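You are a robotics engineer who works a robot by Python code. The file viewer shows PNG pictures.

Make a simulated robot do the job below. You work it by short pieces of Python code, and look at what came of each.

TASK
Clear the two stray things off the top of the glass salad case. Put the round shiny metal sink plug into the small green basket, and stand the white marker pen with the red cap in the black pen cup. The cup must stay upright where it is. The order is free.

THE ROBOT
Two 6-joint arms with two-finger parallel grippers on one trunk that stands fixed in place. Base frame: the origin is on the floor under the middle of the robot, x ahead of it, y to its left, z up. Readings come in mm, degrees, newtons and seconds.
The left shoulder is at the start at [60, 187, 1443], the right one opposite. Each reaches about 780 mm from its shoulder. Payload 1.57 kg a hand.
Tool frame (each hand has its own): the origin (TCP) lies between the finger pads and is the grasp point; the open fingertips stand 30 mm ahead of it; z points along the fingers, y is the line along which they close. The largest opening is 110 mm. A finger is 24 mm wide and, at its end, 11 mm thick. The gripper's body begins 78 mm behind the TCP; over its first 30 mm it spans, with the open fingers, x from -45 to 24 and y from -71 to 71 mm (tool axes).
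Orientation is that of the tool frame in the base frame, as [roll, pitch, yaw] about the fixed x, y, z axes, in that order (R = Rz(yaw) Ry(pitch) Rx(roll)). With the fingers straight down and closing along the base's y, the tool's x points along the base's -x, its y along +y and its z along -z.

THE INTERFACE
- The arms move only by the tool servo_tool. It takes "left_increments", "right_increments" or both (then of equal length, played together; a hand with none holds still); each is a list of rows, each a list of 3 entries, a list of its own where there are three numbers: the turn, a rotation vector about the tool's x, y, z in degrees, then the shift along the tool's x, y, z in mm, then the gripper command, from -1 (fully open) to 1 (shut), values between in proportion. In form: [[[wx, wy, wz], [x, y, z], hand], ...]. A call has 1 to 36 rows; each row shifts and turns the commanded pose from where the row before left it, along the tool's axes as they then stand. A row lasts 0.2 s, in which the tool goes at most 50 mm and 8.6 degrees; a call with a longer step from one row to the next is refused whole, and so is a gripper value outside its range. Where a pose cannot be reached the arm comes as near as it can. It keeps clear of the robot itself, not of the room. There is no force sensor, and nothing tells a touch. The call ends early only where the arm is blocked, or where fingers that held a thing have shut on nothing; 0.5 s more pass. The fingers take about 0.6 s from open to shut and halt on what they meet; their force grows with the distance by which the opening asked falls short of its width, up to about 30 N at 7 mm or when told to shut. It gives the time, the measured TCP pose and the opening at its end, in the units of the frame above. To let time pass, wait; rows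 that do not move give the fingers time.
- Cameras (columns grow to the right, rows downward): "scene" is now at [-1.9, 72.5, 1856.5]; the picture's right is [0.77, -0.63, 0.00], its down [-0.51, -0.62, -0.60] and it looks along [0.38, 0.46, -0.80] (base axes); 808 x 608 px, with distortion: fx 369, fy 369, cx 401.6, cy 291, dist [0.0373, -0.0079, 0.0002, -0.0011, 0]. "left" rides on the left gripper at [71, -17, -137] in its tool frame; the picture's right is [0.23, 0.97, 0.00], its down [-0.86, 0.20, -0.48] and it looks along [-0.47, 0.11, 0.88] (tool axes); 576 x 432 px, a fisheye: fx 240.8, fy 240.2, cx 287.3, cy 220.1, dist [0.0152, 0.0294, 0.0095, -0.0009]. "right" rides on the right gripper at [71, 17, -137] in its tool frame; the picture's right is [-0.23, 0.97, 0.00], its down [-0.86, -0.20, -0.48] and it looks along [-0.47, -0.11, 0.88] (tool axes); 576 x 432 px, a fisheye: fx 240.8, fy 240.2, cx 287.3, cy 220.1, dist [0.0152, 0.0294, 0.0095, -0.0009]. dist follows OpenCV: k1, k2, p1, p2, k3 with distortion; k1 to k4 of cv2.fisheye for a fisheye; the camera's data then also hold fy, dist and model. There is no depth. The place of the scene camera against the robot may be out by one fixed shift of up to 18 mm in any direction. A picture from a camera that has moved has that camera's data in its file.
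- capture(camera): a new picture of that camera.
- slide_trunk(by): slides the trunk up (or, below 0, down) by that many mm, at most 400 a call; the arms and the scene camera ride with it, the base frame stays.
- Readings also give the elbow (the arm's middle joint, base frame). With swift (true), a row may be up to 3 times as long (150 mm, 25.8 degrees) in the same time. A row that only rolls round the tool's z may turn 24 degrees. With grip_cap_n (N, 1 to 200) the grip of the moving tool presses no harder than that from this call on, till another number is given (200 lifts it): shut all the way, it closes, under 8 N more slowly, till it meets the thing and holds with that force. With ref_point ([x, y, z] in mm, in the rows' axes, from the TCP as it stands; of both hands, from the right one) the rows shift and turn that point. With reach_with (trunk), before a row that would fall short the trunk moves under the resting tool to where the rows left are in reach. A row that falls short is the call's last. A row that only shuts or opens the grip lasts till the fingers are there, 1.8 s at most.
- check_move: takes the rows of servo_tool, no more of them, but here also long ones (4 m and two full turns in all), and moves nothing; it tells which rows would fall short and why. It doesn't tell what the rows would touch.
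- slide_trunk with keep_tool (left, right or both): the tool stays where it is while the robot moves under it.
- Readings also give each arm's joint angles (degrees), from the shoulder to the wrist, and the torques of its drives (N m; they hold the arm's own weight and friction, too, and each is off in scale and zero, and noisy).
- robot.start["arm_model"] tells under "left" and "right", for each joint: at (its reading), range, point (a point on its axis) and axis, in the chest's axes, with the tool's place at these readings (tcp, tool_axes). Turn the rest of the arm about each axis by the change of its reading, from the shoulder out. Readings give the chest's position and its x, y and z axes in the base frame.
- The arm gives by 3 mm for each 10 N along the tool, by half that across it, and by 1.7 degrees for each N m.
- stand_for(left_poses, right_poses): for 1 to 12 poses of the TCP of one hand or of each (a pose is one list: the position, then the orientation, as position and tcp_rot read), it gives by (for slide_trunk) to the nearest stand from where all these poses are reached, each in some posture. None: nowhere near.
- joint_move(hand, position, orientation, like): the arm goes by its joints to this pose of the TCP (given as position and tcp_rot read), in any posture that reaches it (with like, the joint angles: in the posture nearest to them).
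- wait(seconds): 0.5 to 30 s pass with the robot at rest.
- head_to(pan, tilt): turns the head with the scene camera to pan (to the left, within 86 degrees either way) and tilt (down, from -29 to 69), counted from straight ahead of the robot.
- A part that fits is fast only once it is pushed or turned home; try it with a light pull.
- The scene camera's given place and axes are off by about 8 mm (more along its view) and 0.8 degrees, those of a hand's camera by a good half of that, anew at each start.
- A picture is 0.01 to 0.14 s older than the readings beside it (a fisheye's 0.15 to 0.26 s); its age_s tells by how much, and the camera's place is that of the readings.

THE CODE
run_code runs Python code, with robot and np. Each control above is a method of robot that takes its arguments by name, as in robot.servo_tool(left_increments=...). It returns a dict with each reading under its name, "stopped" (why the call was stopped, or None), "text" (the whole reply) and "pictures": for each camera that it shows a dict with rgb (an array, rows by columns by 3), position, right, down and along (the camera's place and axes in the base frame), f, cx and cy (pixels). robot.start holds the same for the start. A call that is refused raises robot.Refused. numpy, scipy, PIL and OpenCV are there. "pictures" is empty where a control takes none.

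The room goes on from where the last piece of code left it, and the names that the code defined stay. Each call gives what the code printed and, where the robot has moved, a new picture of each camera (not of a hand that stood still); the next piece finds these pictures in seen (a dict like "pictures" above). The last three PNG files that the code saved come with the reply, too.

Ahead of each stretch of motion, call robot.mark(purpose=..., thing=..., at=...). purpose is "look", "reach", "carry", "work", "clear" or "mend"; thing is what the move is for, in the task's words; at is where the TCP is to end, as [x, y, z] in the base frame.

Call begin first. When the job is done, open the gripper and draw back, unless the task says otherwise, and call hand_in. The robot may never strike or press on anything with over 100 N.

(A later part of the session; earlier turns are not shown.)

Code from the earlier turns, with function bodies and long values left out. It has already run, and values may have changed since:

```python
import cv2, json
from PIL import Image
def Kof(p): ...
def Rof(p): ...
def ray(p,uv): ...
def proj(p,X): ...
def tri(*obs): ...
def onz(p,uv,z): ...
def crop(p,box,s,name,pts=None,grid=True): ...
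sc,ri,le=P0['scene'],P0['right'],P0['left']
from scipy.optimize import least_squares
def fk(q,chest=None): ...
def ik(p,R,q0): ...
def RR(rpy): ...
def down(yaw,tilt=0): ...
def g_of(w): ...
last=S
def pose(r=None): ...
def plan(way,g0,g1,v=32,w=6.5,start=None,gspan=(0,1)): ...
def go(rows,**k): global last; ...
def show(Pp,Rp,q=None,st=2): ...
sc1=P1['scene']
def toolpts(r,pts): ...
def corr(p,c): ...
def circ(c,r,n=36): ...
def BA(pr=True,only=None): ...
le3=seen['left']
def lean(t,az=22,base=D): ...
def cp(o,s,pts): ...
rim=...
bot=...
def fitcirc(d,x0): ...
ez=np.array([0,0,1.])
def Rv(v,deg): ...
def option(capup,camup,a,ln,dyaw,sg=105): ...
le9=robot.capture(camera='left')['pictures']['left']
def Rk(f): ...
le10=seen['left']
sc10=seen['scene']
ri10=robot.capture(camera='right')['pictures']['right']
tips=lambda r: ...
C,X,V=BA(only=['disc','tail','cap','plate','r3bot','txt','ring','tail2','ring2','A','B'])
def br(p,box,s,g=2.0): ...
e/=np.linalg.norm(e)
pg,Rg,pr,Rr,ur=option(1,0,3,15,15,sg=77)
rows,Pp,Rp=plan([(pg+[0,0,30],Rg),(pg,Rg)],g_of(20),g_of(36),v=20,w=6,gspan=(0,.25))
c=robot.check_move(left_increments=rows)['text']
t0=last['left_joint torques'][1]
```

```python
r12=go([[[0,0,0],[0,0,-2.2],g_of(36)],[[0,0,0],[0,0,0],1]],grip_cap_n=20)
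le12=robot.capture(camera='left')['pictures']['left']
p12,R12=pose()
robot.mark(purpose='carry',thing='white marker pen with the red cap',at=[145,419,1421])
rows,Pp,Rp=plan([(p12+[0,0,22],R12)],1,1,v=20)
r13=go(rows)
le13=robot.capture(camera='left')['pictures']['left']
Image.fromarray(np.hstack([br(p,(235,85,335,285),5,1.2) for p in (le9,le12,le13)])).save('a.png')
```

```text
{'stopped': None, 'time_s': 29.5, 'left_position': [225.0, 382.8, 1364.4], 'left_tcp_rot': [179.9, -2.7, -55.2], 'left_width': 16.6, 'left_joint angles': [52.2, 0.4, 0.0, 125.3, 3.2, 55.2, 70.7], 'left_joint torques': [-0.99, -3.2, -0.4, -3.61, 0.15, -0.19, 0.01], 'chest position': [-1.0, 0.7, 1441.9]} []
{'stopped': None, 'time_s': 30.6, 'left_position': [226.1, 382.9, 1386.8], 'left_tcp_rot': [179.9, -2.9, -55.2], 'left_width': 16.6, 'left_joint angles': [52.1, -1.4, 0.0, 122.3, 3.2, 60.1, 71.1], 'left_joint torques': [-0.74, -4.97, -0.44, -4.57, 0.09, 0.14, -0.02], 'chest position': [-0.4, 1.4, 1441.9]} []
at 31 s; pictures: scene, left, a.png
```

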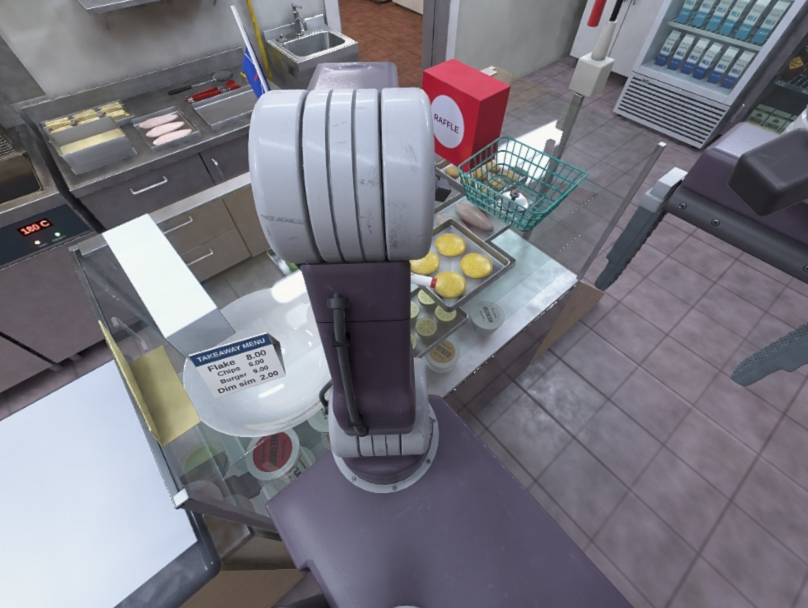

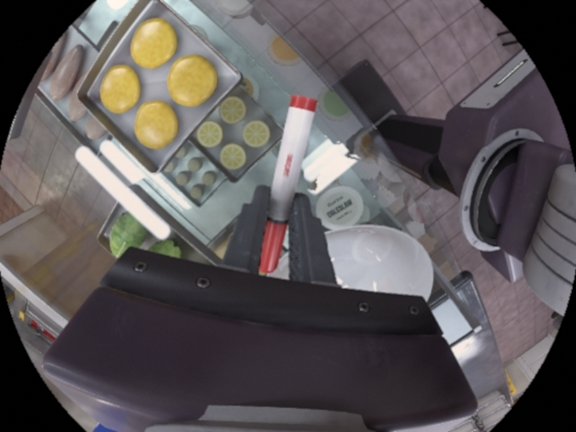

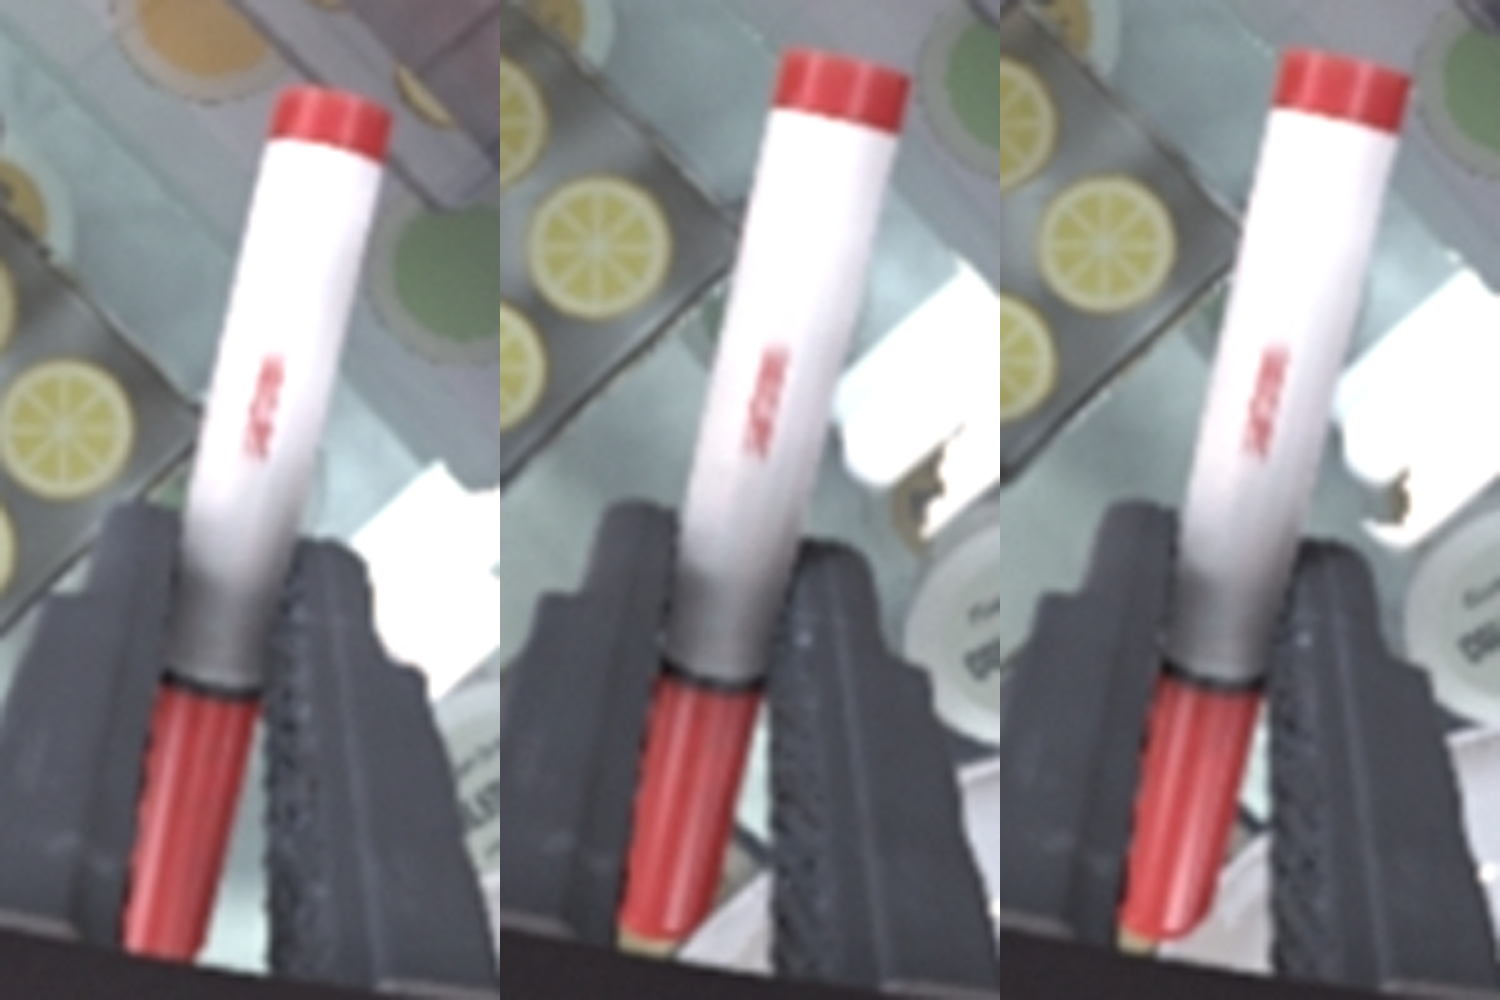

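```python
bot['le10']=cp((200,10),6,[(510,1050),(540,1015),(585,1002),(640,1018),(668,1055)])
rim['le10']=cp((200,10),6,[(622,1188),(670,1208),(703,1245),(711,1285),(695,1325)])
RIM=fitcirc(rim,[141,422,1394,25]);BOT=fitcirc(bot,[141,422,1335,18]);print(RIM,BOT)
cupc=np.r_[(RIM[0][:2]+BOT[0][:2])/2,1338]
p13,R13=pose();v13=corr(le13,C['L'])
o,d=ray(v13,(303.9,96.9));o=R13.T@(o-p13);d=R13.T@d
tt=o+d*(21.9+77*np.sin(np.radians(2.8))-o[2])/d[2];print(tt);tt[1]=0
ut=np.array([-np.cos(np.radians(2.8)),0,-np.sin(np.radians(2.8))])
h=Rv(ez,15)@e;Rr=Rk(1)
hov=np.r_[cupc[:2],1414]+3*h-Rr@tt
fin=np.r_[cupc[:2],1340.5]-2*h-Rr@tt
rows,Pp,Rp=plan([((224,383,1430),Rk(.22)),((200,387,1478),Rk(.65)),(hov,Rr)],1,1,v=22,w=6)
print((Pp+Rp.apply(tt)).round().tolist(),hov,fin)
c=robot.check_move(left_increments=rows)['text'];print(len(rows),c)
if 'every row' in c:
    robot.mark(purpose='carry',thing='white marker pen with the red cap',at=fin.round().tolist())
    r14=go(rows)
```

```text
(array([ 139.5,  422.9, 1395.1,   25.6]), np.float64(0.66)) (array([ 139.5,  422.5, 1334.1,   17.4]), np.float64(0.45))
[78.21312571 -0.10766482 25.66143227]
[[271.0, 318.0, 1365.0], [271.0, 319.0, 1369.0], [271.0, 321.0, 1375.0], [269.0, 325.0, 1383.0], [266.0, 329.0, 1388.0], [262.0, 333.0, 1392.0], [256.0, 339.0, 1395.0], [249.0, 344.0, 1398.0], [240.0, 351.0, 1401.0], [230.0, 358.0, 1403.0], [219.0, 365.0, 1405.0], [204.0, 376.0, 1407.0], [185.0, 390.0, 1409.0], [164.0, 405.0, 1412.0], [146.0, 418.0, 1413.0], [137.0, 425.0, 1414.0]] [ 137.39396539  424.48961611 1496.31492154] [ 141.20412021  421.25191318 1422.81492154]
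15 every row is in reach
{'stopped': None, 'time_s': 34.1, 'left_position': [137.5, 425.0, 1495.0], 'left_tcp_rot': [-179.1, 71.7, -39.8], 'left_width': 16.6, 'left_joint angles': [18.7, 6.2, 0.0, 128.1, -55.5, 97.4, 141.9], 'left_joint torques': [-0.73, -5.18, -0.33, -3.19, -0.7, 1.04, -0.05], 'chest position': [1.3, 1.1, 1441.9]} []
at 34 s; pictures: scene, left
```

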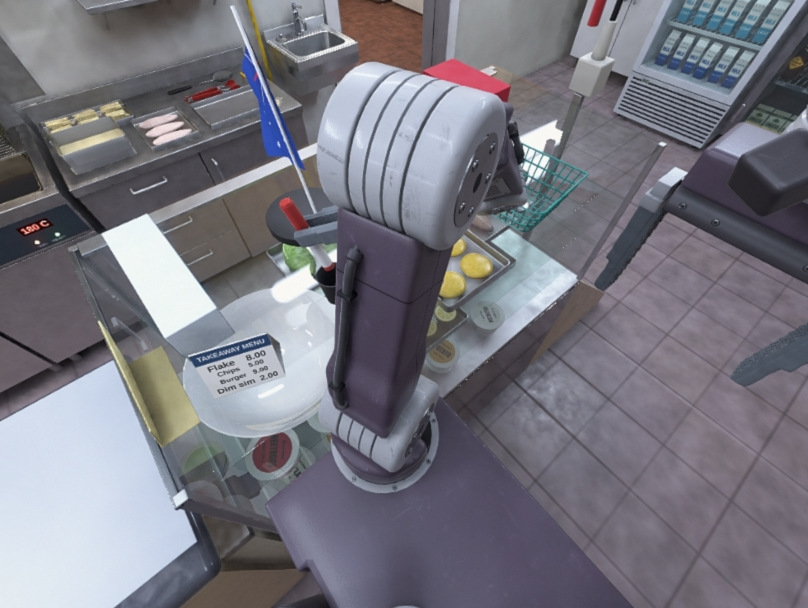

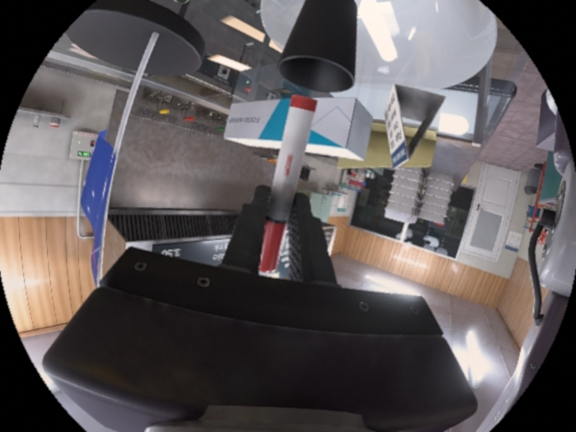

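```python
le14=seen['left'];sc14=seen['scene'];v14=corr(le14,C['L']);p14,R14=pose()
def bright(p,g=2): q=dict(p);q['rgb']=(255*(p['rgb']/255.)**(1/g)).astype(np.uint8);return q
mk=toolpts(r14,[tt+s*ut+[0,y,0] for s in range(0,138,10) for y in (-8.75,8.75)])
crop(bright(v14,1.6),(260,0,380,130),9,'a.png',np.r_[circ(RIM[0][:3],25.6),mk])
crop(bright(corr(sc14,C['S']),1.6),(270,190,360,310),9,'b.png',np.r_[circ(RIM[0][:3],25.6),toolpts(r14,[tt+s*ut for s in range(0,138,10)])])
print(p14+R14@tt)
```

```text
[ 137.90991511  425.1831116  1412.68596366]
at 34 s; pictures: a.png, b.png
```

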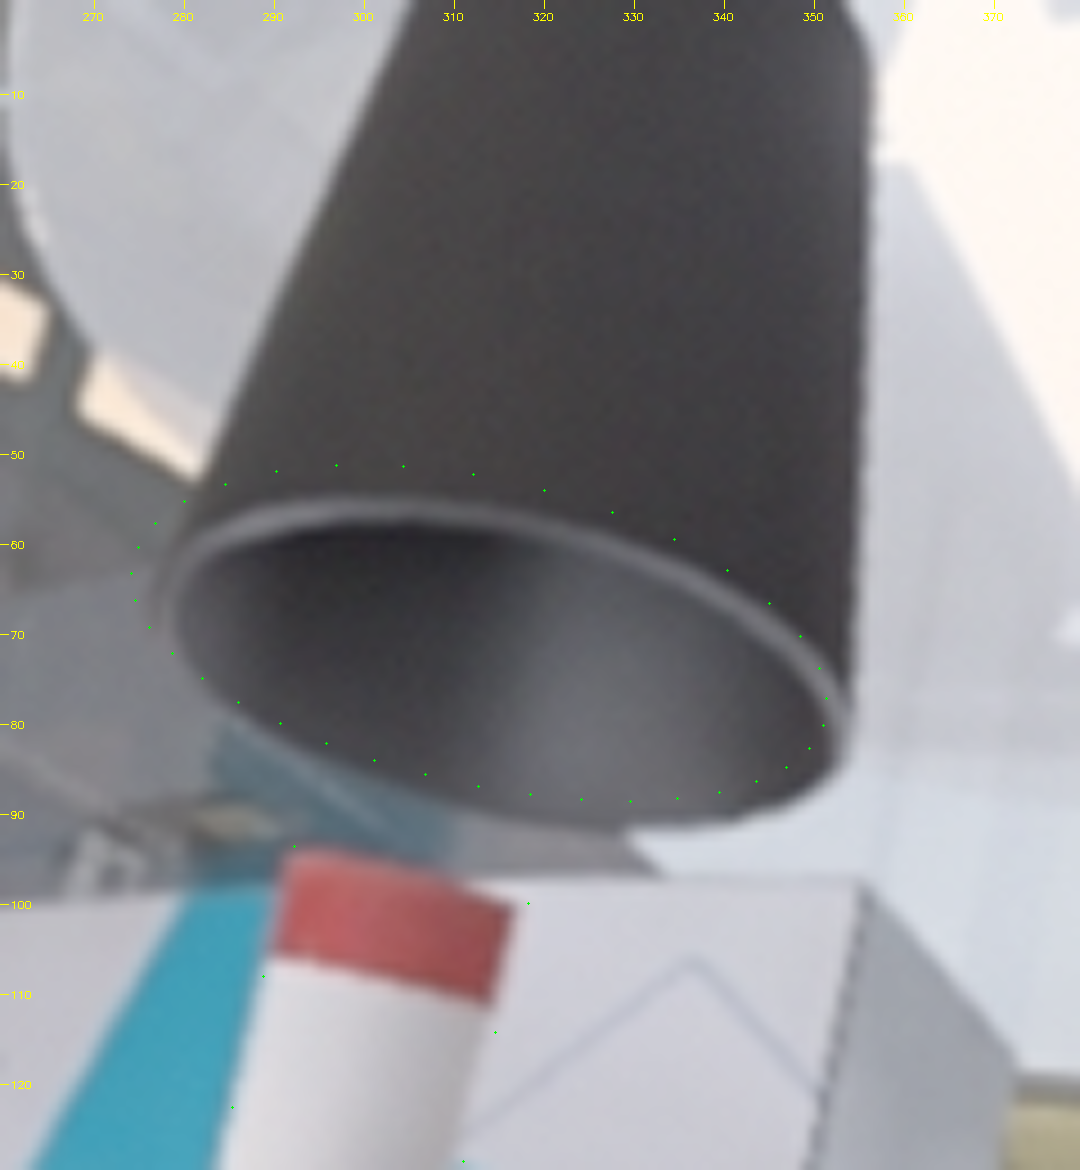

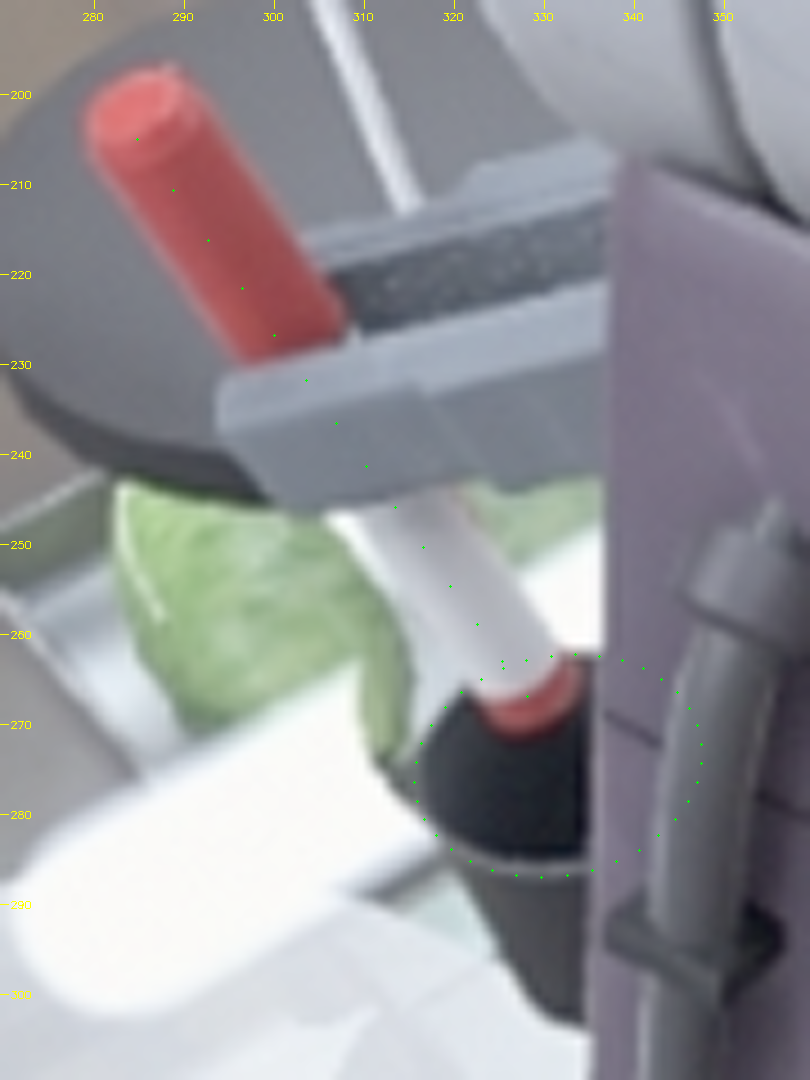

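```python
pts=cp((260,0),9,[(158,610),(190,540),(280,503),(400,495),(550,518),(700,573),(810,660),(852,730),(820,790),(720,822),(620,830),(480,812),(330,775),(210,700)])
def f(x):
    c=proj(v14,circ(x,25.4,720)).astype(np.float32)
    return np.array([cv2.pointPolygonTest(c,(float(a),float(b)),True) for a,b in pts])
s=least_squares(f,RIM[0][:3],diff_step=[5e-4,2e-4,1e-4]);rc=s.x;print(rc,s.fun.round(1))
fin=np.r_[rc[:2],rc[2]-55]-1.5*h-Rr@tt
rows,Pp,Rp=plan([(fin,Rr)],1,1,v=14)
c=robot.check_move(left_increments=rows)['text'];print(len(rows),c,fin)
if 'every row' in c and np.linalg.norm(rc-RIM[0][:3])<5:
    robot.mark(purpose='carry',thing='white marker pen with the red cap',at=fin.round().tolist())
    r15=go(rows)
    le15=robot.capture(camera='left')['pictures']['left'];sc15=robot.capture(camera='scene')['pictures']['scene'];ri15=robot.capture(camera='right')['pictures']['right']
    crop(bright(le15,1.6),(230,70,360,280),5,'a.png');crop(bright(sc15,1.6),(280,215,370,320),9,'b.png');crop(bright(ri15,1.6),(455,0,555,80),9,'c.png')
```

```text
[ 139.88780842  420.20384793 1398.06414957] [ 0.8 -0.1 -0.4 -0.3 -0.1 -0.1  0.6 -0.2  0.   0.4 -0.1 -0.2 -1.  -0.1]
7 every row is in reach [ 141.21091314  419.0795314  1425.37907111]
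{'stopped': None, 'time_s': 36.1, 'left_position': [140.6, 417.6, 1426.6], 'left_tcp_rot': [-179.7, 72.0, -39.9], 'left_width': 16.6, 'left_joint angles': [17.6, 17.5, 0.0, 133.3, -53.6, 88.8, 155.8], 'left_joint torques': [-0.44, -6.41, -0.46, -2.2, -0.51, 1.22, -0.03], 'chest position': [1.4, 1.0, 1441.9]} []
at 36 s; pictures: scene, left, a.png, b.png, c.png
```

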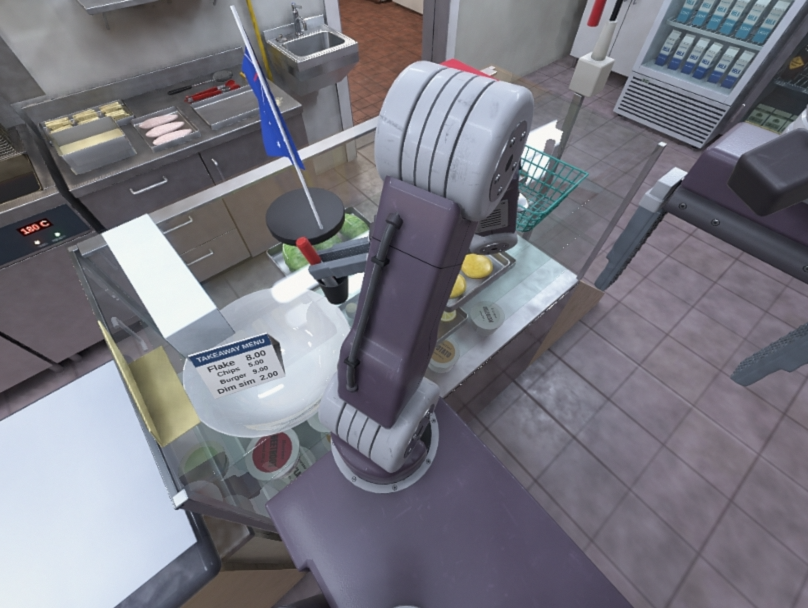

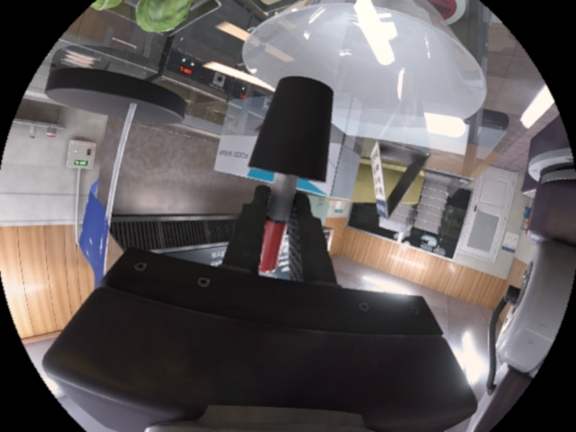

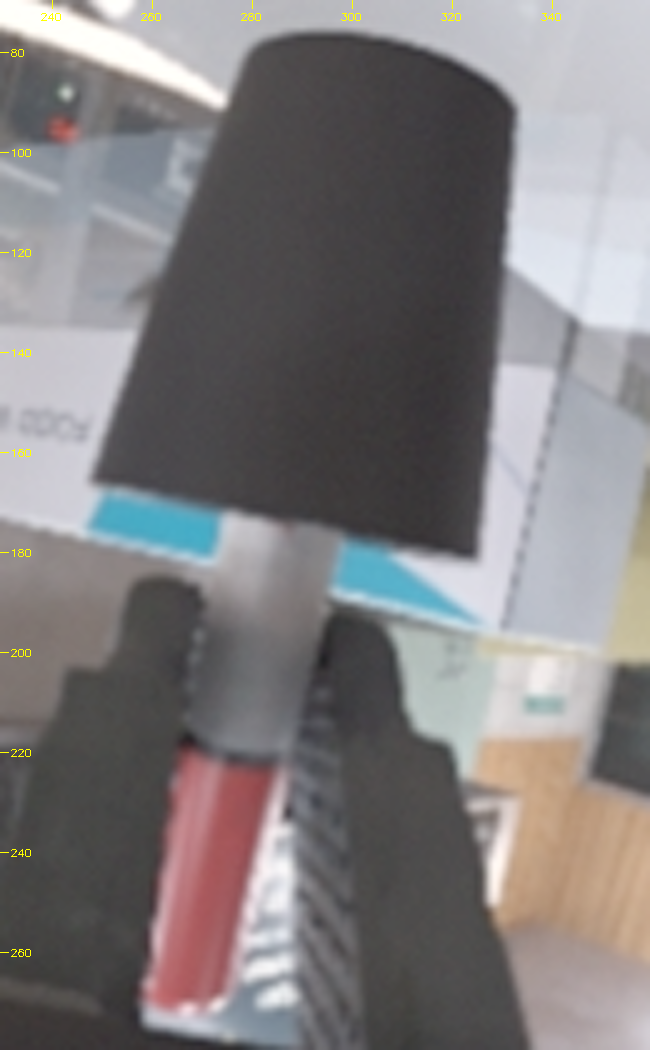

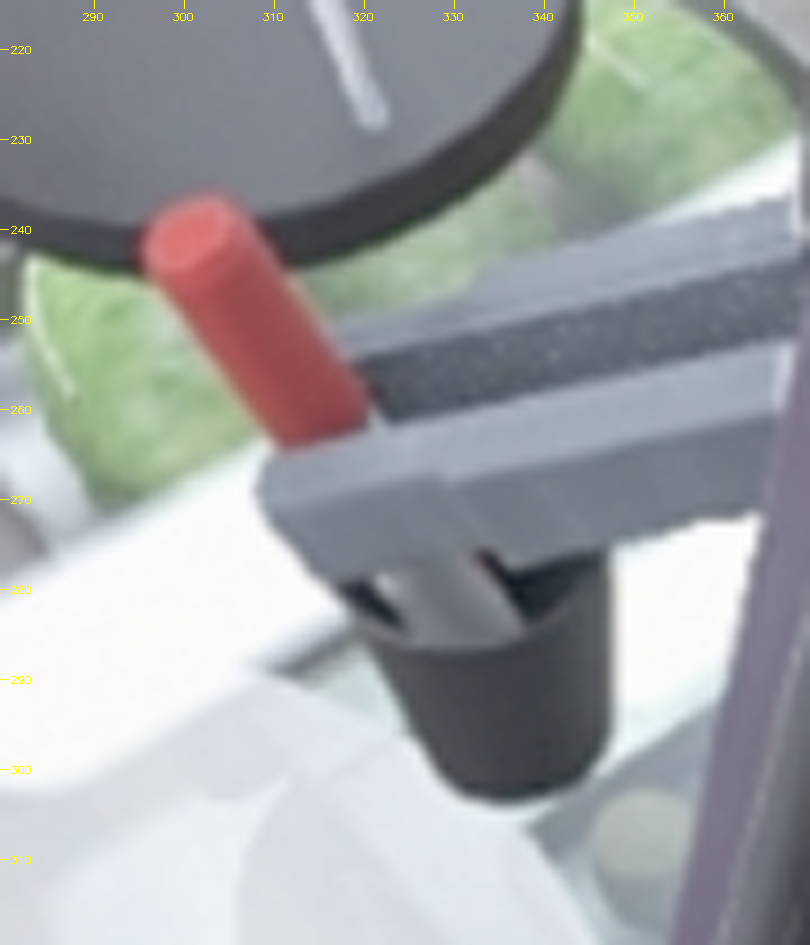

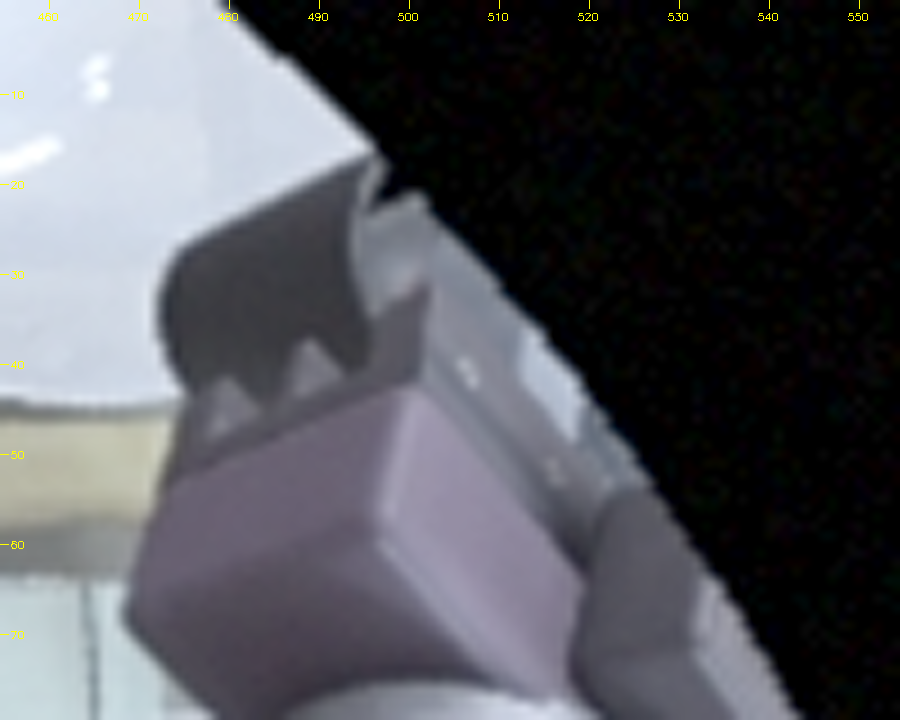

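```python
v15=corr(le15,C['L']);p15,R15=pose()
pr_=cp((230,70),5,[(91,481),(477,558)]);pb=cp((230,70),5,[(250,50),(280,37),(335,31),(400,40),(470,68),(515,105)])
(o,d1),(_,d2)=ray(v15,pr_[0]),ray(v15,pr_[1]);m=(d1+d2)/np.linalg.norm(d1+d2)
rc2=o+m*25.4/np.sin(np.arccos(d1@m));print('rim',rc2)
def f(x):
    c=proj(v15,circ([rc2[0],rc2[1],x[0]],x[1],720)).astype(np.float32)
    return np.array([cv2.pointPolygonTest(c,(float(a),float(b)),True) for a,b in pb])
s=least_squares(f,[1336,18],diff_step=[1e-4,1e-2]);print('bottom',s.x,s.fun.round(1))
tl=p15+R15@tt;uu=R15@ut;ar=tl+uu*(rc2[2]-tl[2])/uu[2];l=np.cross(ez,h)
print('tail',tl,(tl-rc2)@h,(tl-rc2)@l,'at rim',(ar-rc2)@h,(ar-rc2)@l)
print('finger corner z',toolpts(r15,[(12,0,30)]))
```

```text
rim [ 139.33280526  422.61012372 1395.49864962]
bottom [1336.27366797   18.43389713] [ 0.1  0.3 -0.1 -0.2  0.1 -0.2]
tail [ 140.50517189  417.85442994 1344.28518716] -3.9728844116695408 2.8648309332490567 at rim 9.940992523237625 2.9892481174491645
finger corner z [[ 121.65734059  433.64327411 1405.91693905]]
at 36 s; pictures: none, as the robot has not moved
```

```python
dv=3*h-2.2*l-2.8*ez
robot.mark(purpose='carry',thing='white marker pen with the red cap',at=(p15+dv).round().tolist())
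r16=go([[[0,0,0],(R15.T@dv).round(2).tolist(),1]])
robot.mark(purpose='clear',thing='white marker pen with the red cap',at=(p15+dv).round().tolist())
r17=go([[[0,0,0],[0,0,0],g_of(21)],[[0,0,0],[0,0,0],g_of(28)],[[0,0,0],[0,0,0],g_of(46)]])
```

```text
{'stopped': None, 'time_s': 36.7, 'left_position': [138.9, 421.1, 1423.9], 'left_tcp_rot': [179.9, 72.1, -40.2], 'left_width': 16.6, 'left_joint angles': [18.4, 18.0, 0.0, 133.5, -54.2, 88.2, 156.0], 'left_joint torques': [-0.11, -6.25, -0.39, -1.81, -0.42, 0.5, 0.03], 'chest position': [-0.1, 1.1, 1442.5]} []
{'stopped': None, 'time_s': 38.4, 'left_position': [140.0, 421.5, 1424.1], 'left_tcp_rot': [178.9, 72.0, -41.5], 'left_width': 46.1, 'left_joint angles': [18.2, 18.0, 0.0, 133.8, -54.4, 87.9, 155.9], 'left_joint torques': [-0.82, -6.69, -0.34, -1.84, -0.51, 1.08, 0.01], 'chest position': [-0.5, 1.1, 1442.6]} []
at 38 s; pictures: scene, left
```

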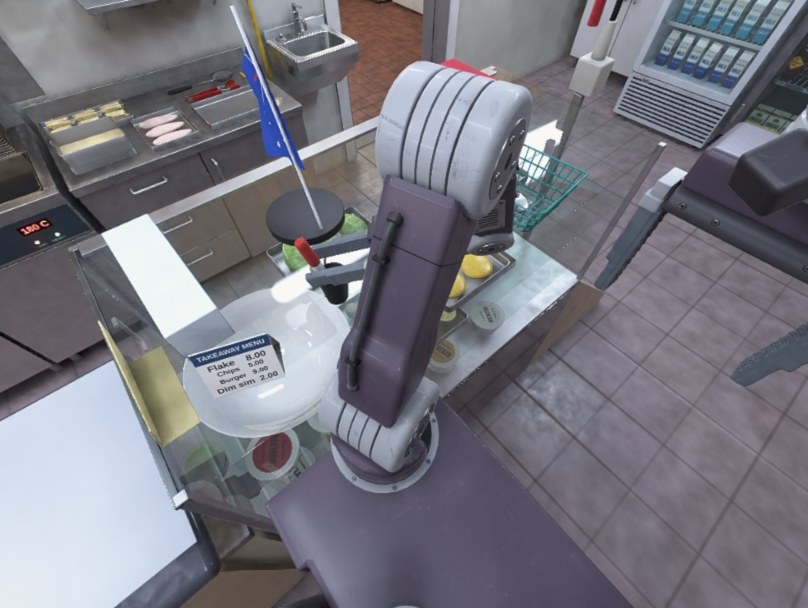

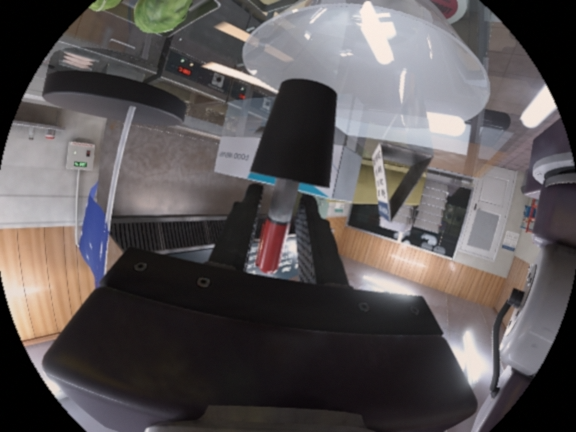

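```python
p,R=pose()
end=np.array([228,380,1495.]);Re=Rv(np.cross(h,ez),-20)@R
rows,Pp,Rp=plan([(p-45*R[:,2]+[0,0,8],R),(end,Re)],g_of(46),-1,v=25,gspan=(.2,.9))
show(Pp,Rp)
c=robot.check_move(left_increments=rows)['text'];print(len(rows),c)
if 'every row' in c:
    robot.mark(purpose='clear',thing='white marker pen with the red cap',at=end.tolist())
    r18=go(rows)
    scf=robot.capture(camera='scene')['pictures']['scene'];rif=robot.capture(camera='right')['pictures']['right']
    Image.fromarray(np.vstack([br(q,(80,50,620,450),2,1.1) for q in (sc1,scf)])).save('a.png')
    Image.fromarray(np.hstack([br(q,(400,0,576,300),4,1.2) for q in (ri,rif)])).save('b.png')
    crop(sc10,(430,120,600,245),7,'c.png')
```

```text
[ 140.  422. 1424.] [ 18.3  18.1   0.  133.5 -54.3  87.9 155.7] 0.0 wrist [ 316.  272. 1499.]
[ 158.  403. 1436.] [ 13.6  17.8   0.  129.9 -50.3  92.2 153.9] 0.0 wrist [ 334.  254. 1511.]
[ 191.  387. 1461.] [ 10.8  13.7   0.  120.3 -45.3  96.8 145.2] 0.0 wrist [ 359.  244. 1562.]
[ 221.  380. 1488.] [ 11.8   9.7   0.  108.6 -40.5  99.4 134.7] 0.0 wrist [ 372.  252. 1630.]
[ 228.  380. 1495.] [ 12.4   9.3   0.  105.6 -39.5 100.  132.4] 0.0 wrist [ 374.  256. 1644.]
7 every row is in reach
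{'stopped': None, 'time_s': 40.3, 'left_position': [228.0, 381.1, 1494.9], 'left_tcp_rot': [179.8, 52.2, -40.5], 'left_width': 109.7, 'left_joint angles': [12.4, 9.3, 0.0, 105.5, -39.8, 100.1, 132.6], 'left_joint torques': [-0.83, -5.9, -0.39, -4.14, -0.8, 0.81, -0.02], 'chest position': [-0.3, 1.0, 1442.6]} []
at 40 s; pictures: scene, left, a.png, b.png, c.png
```

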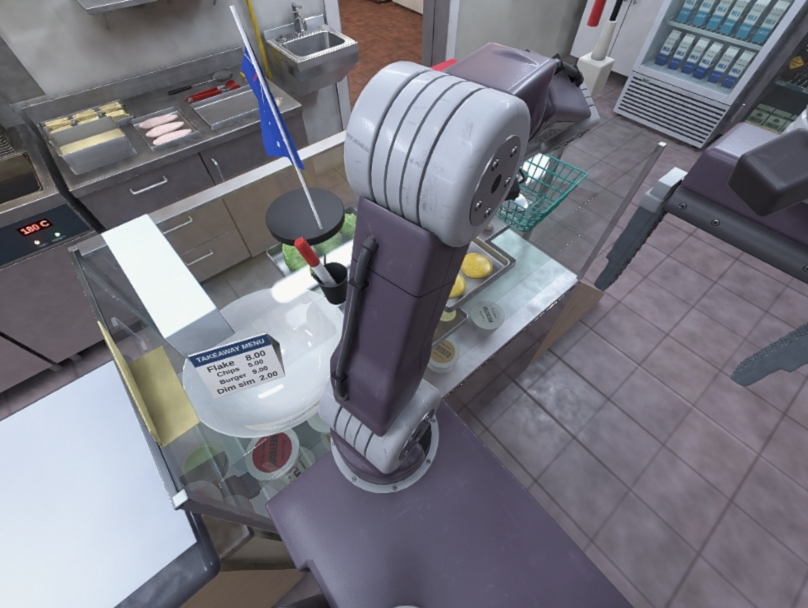

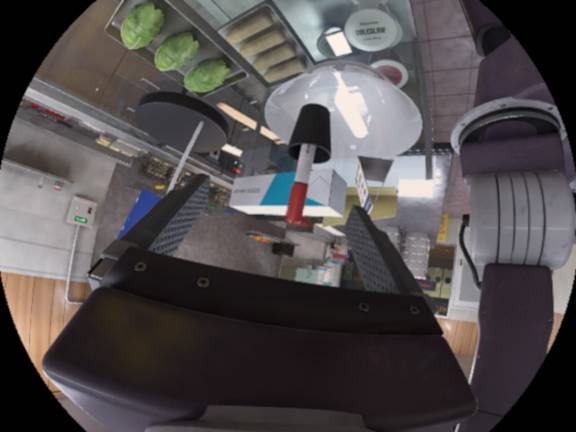

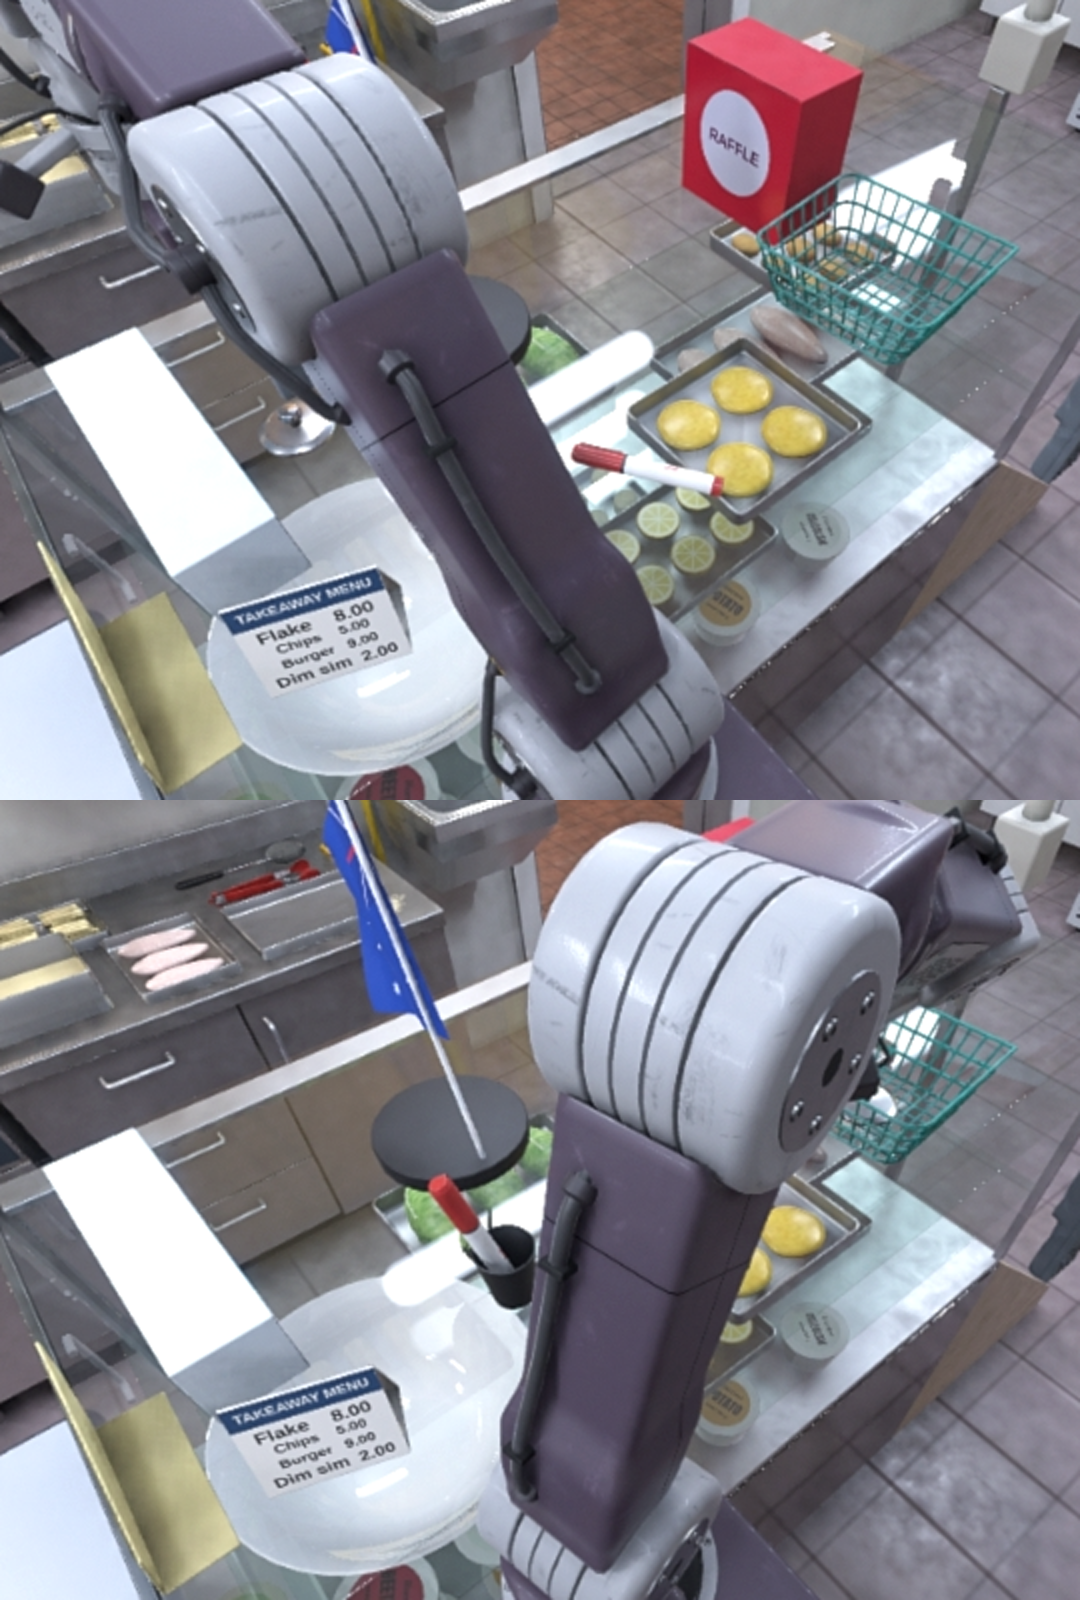

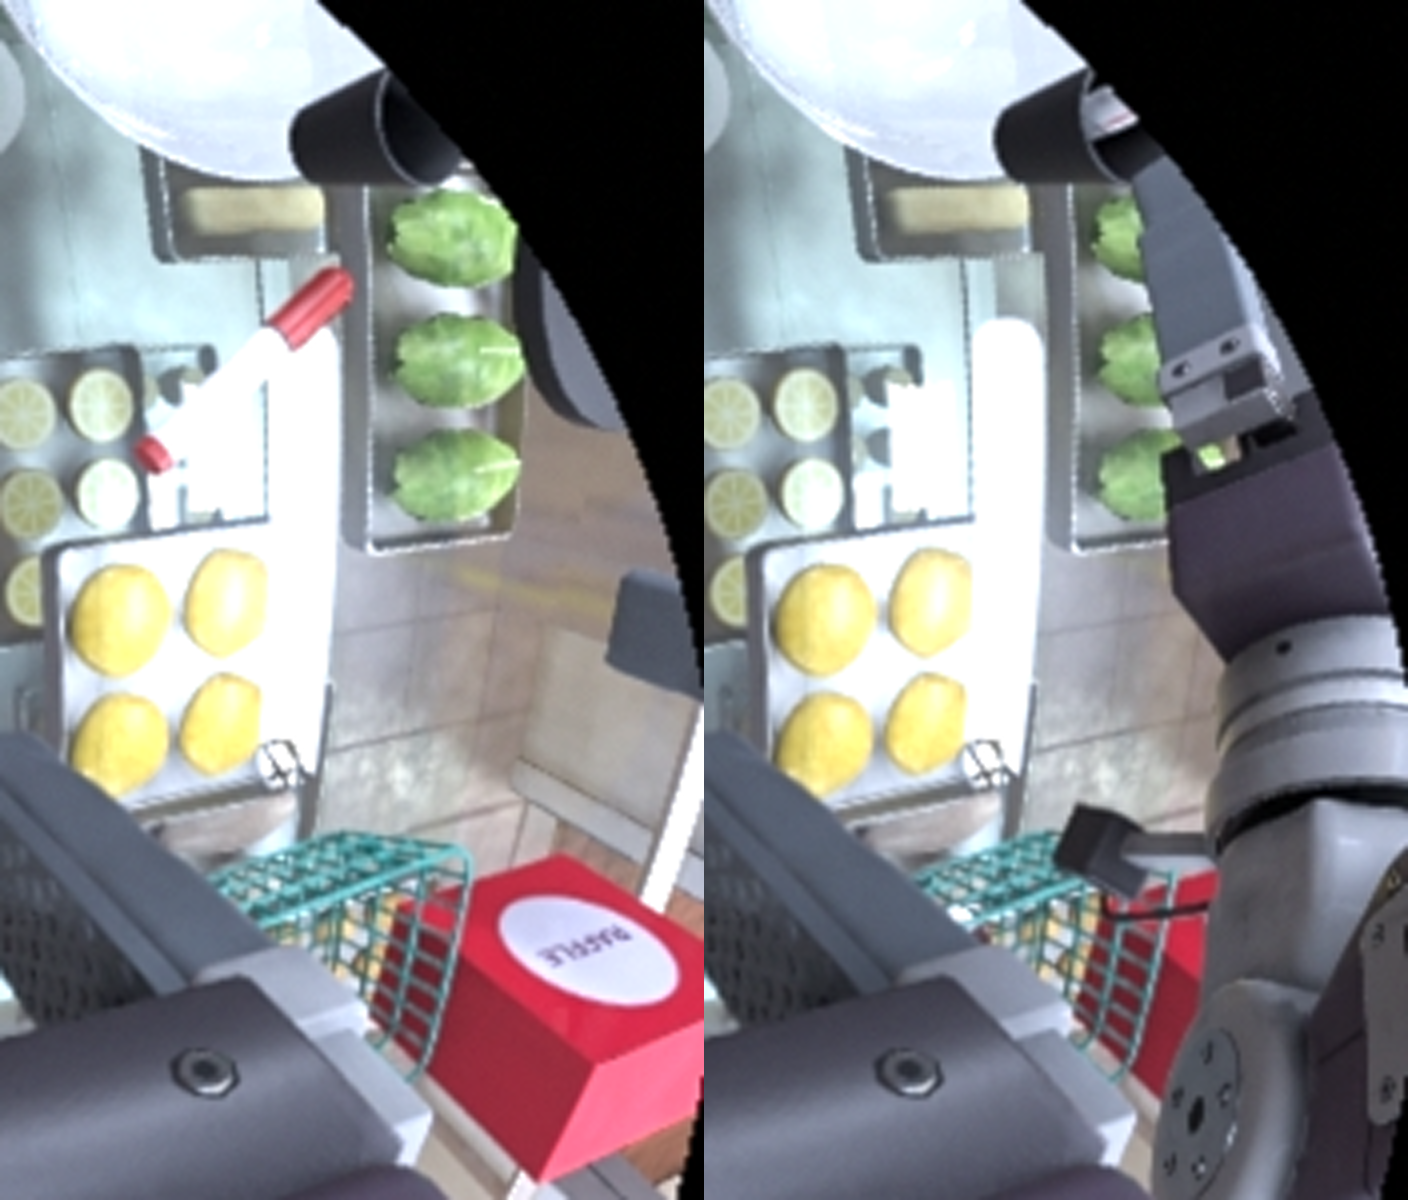

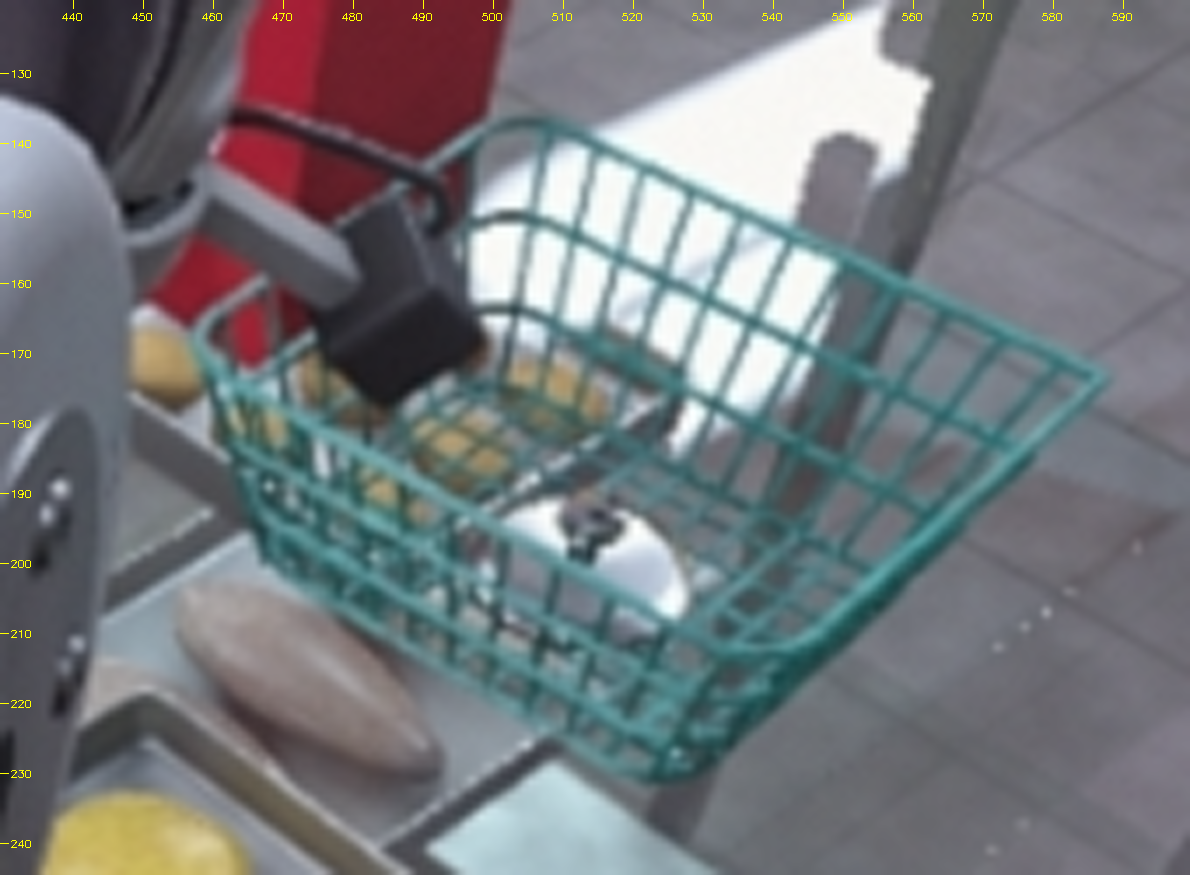

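Request:
hand_in()

```text
Handed in.
```

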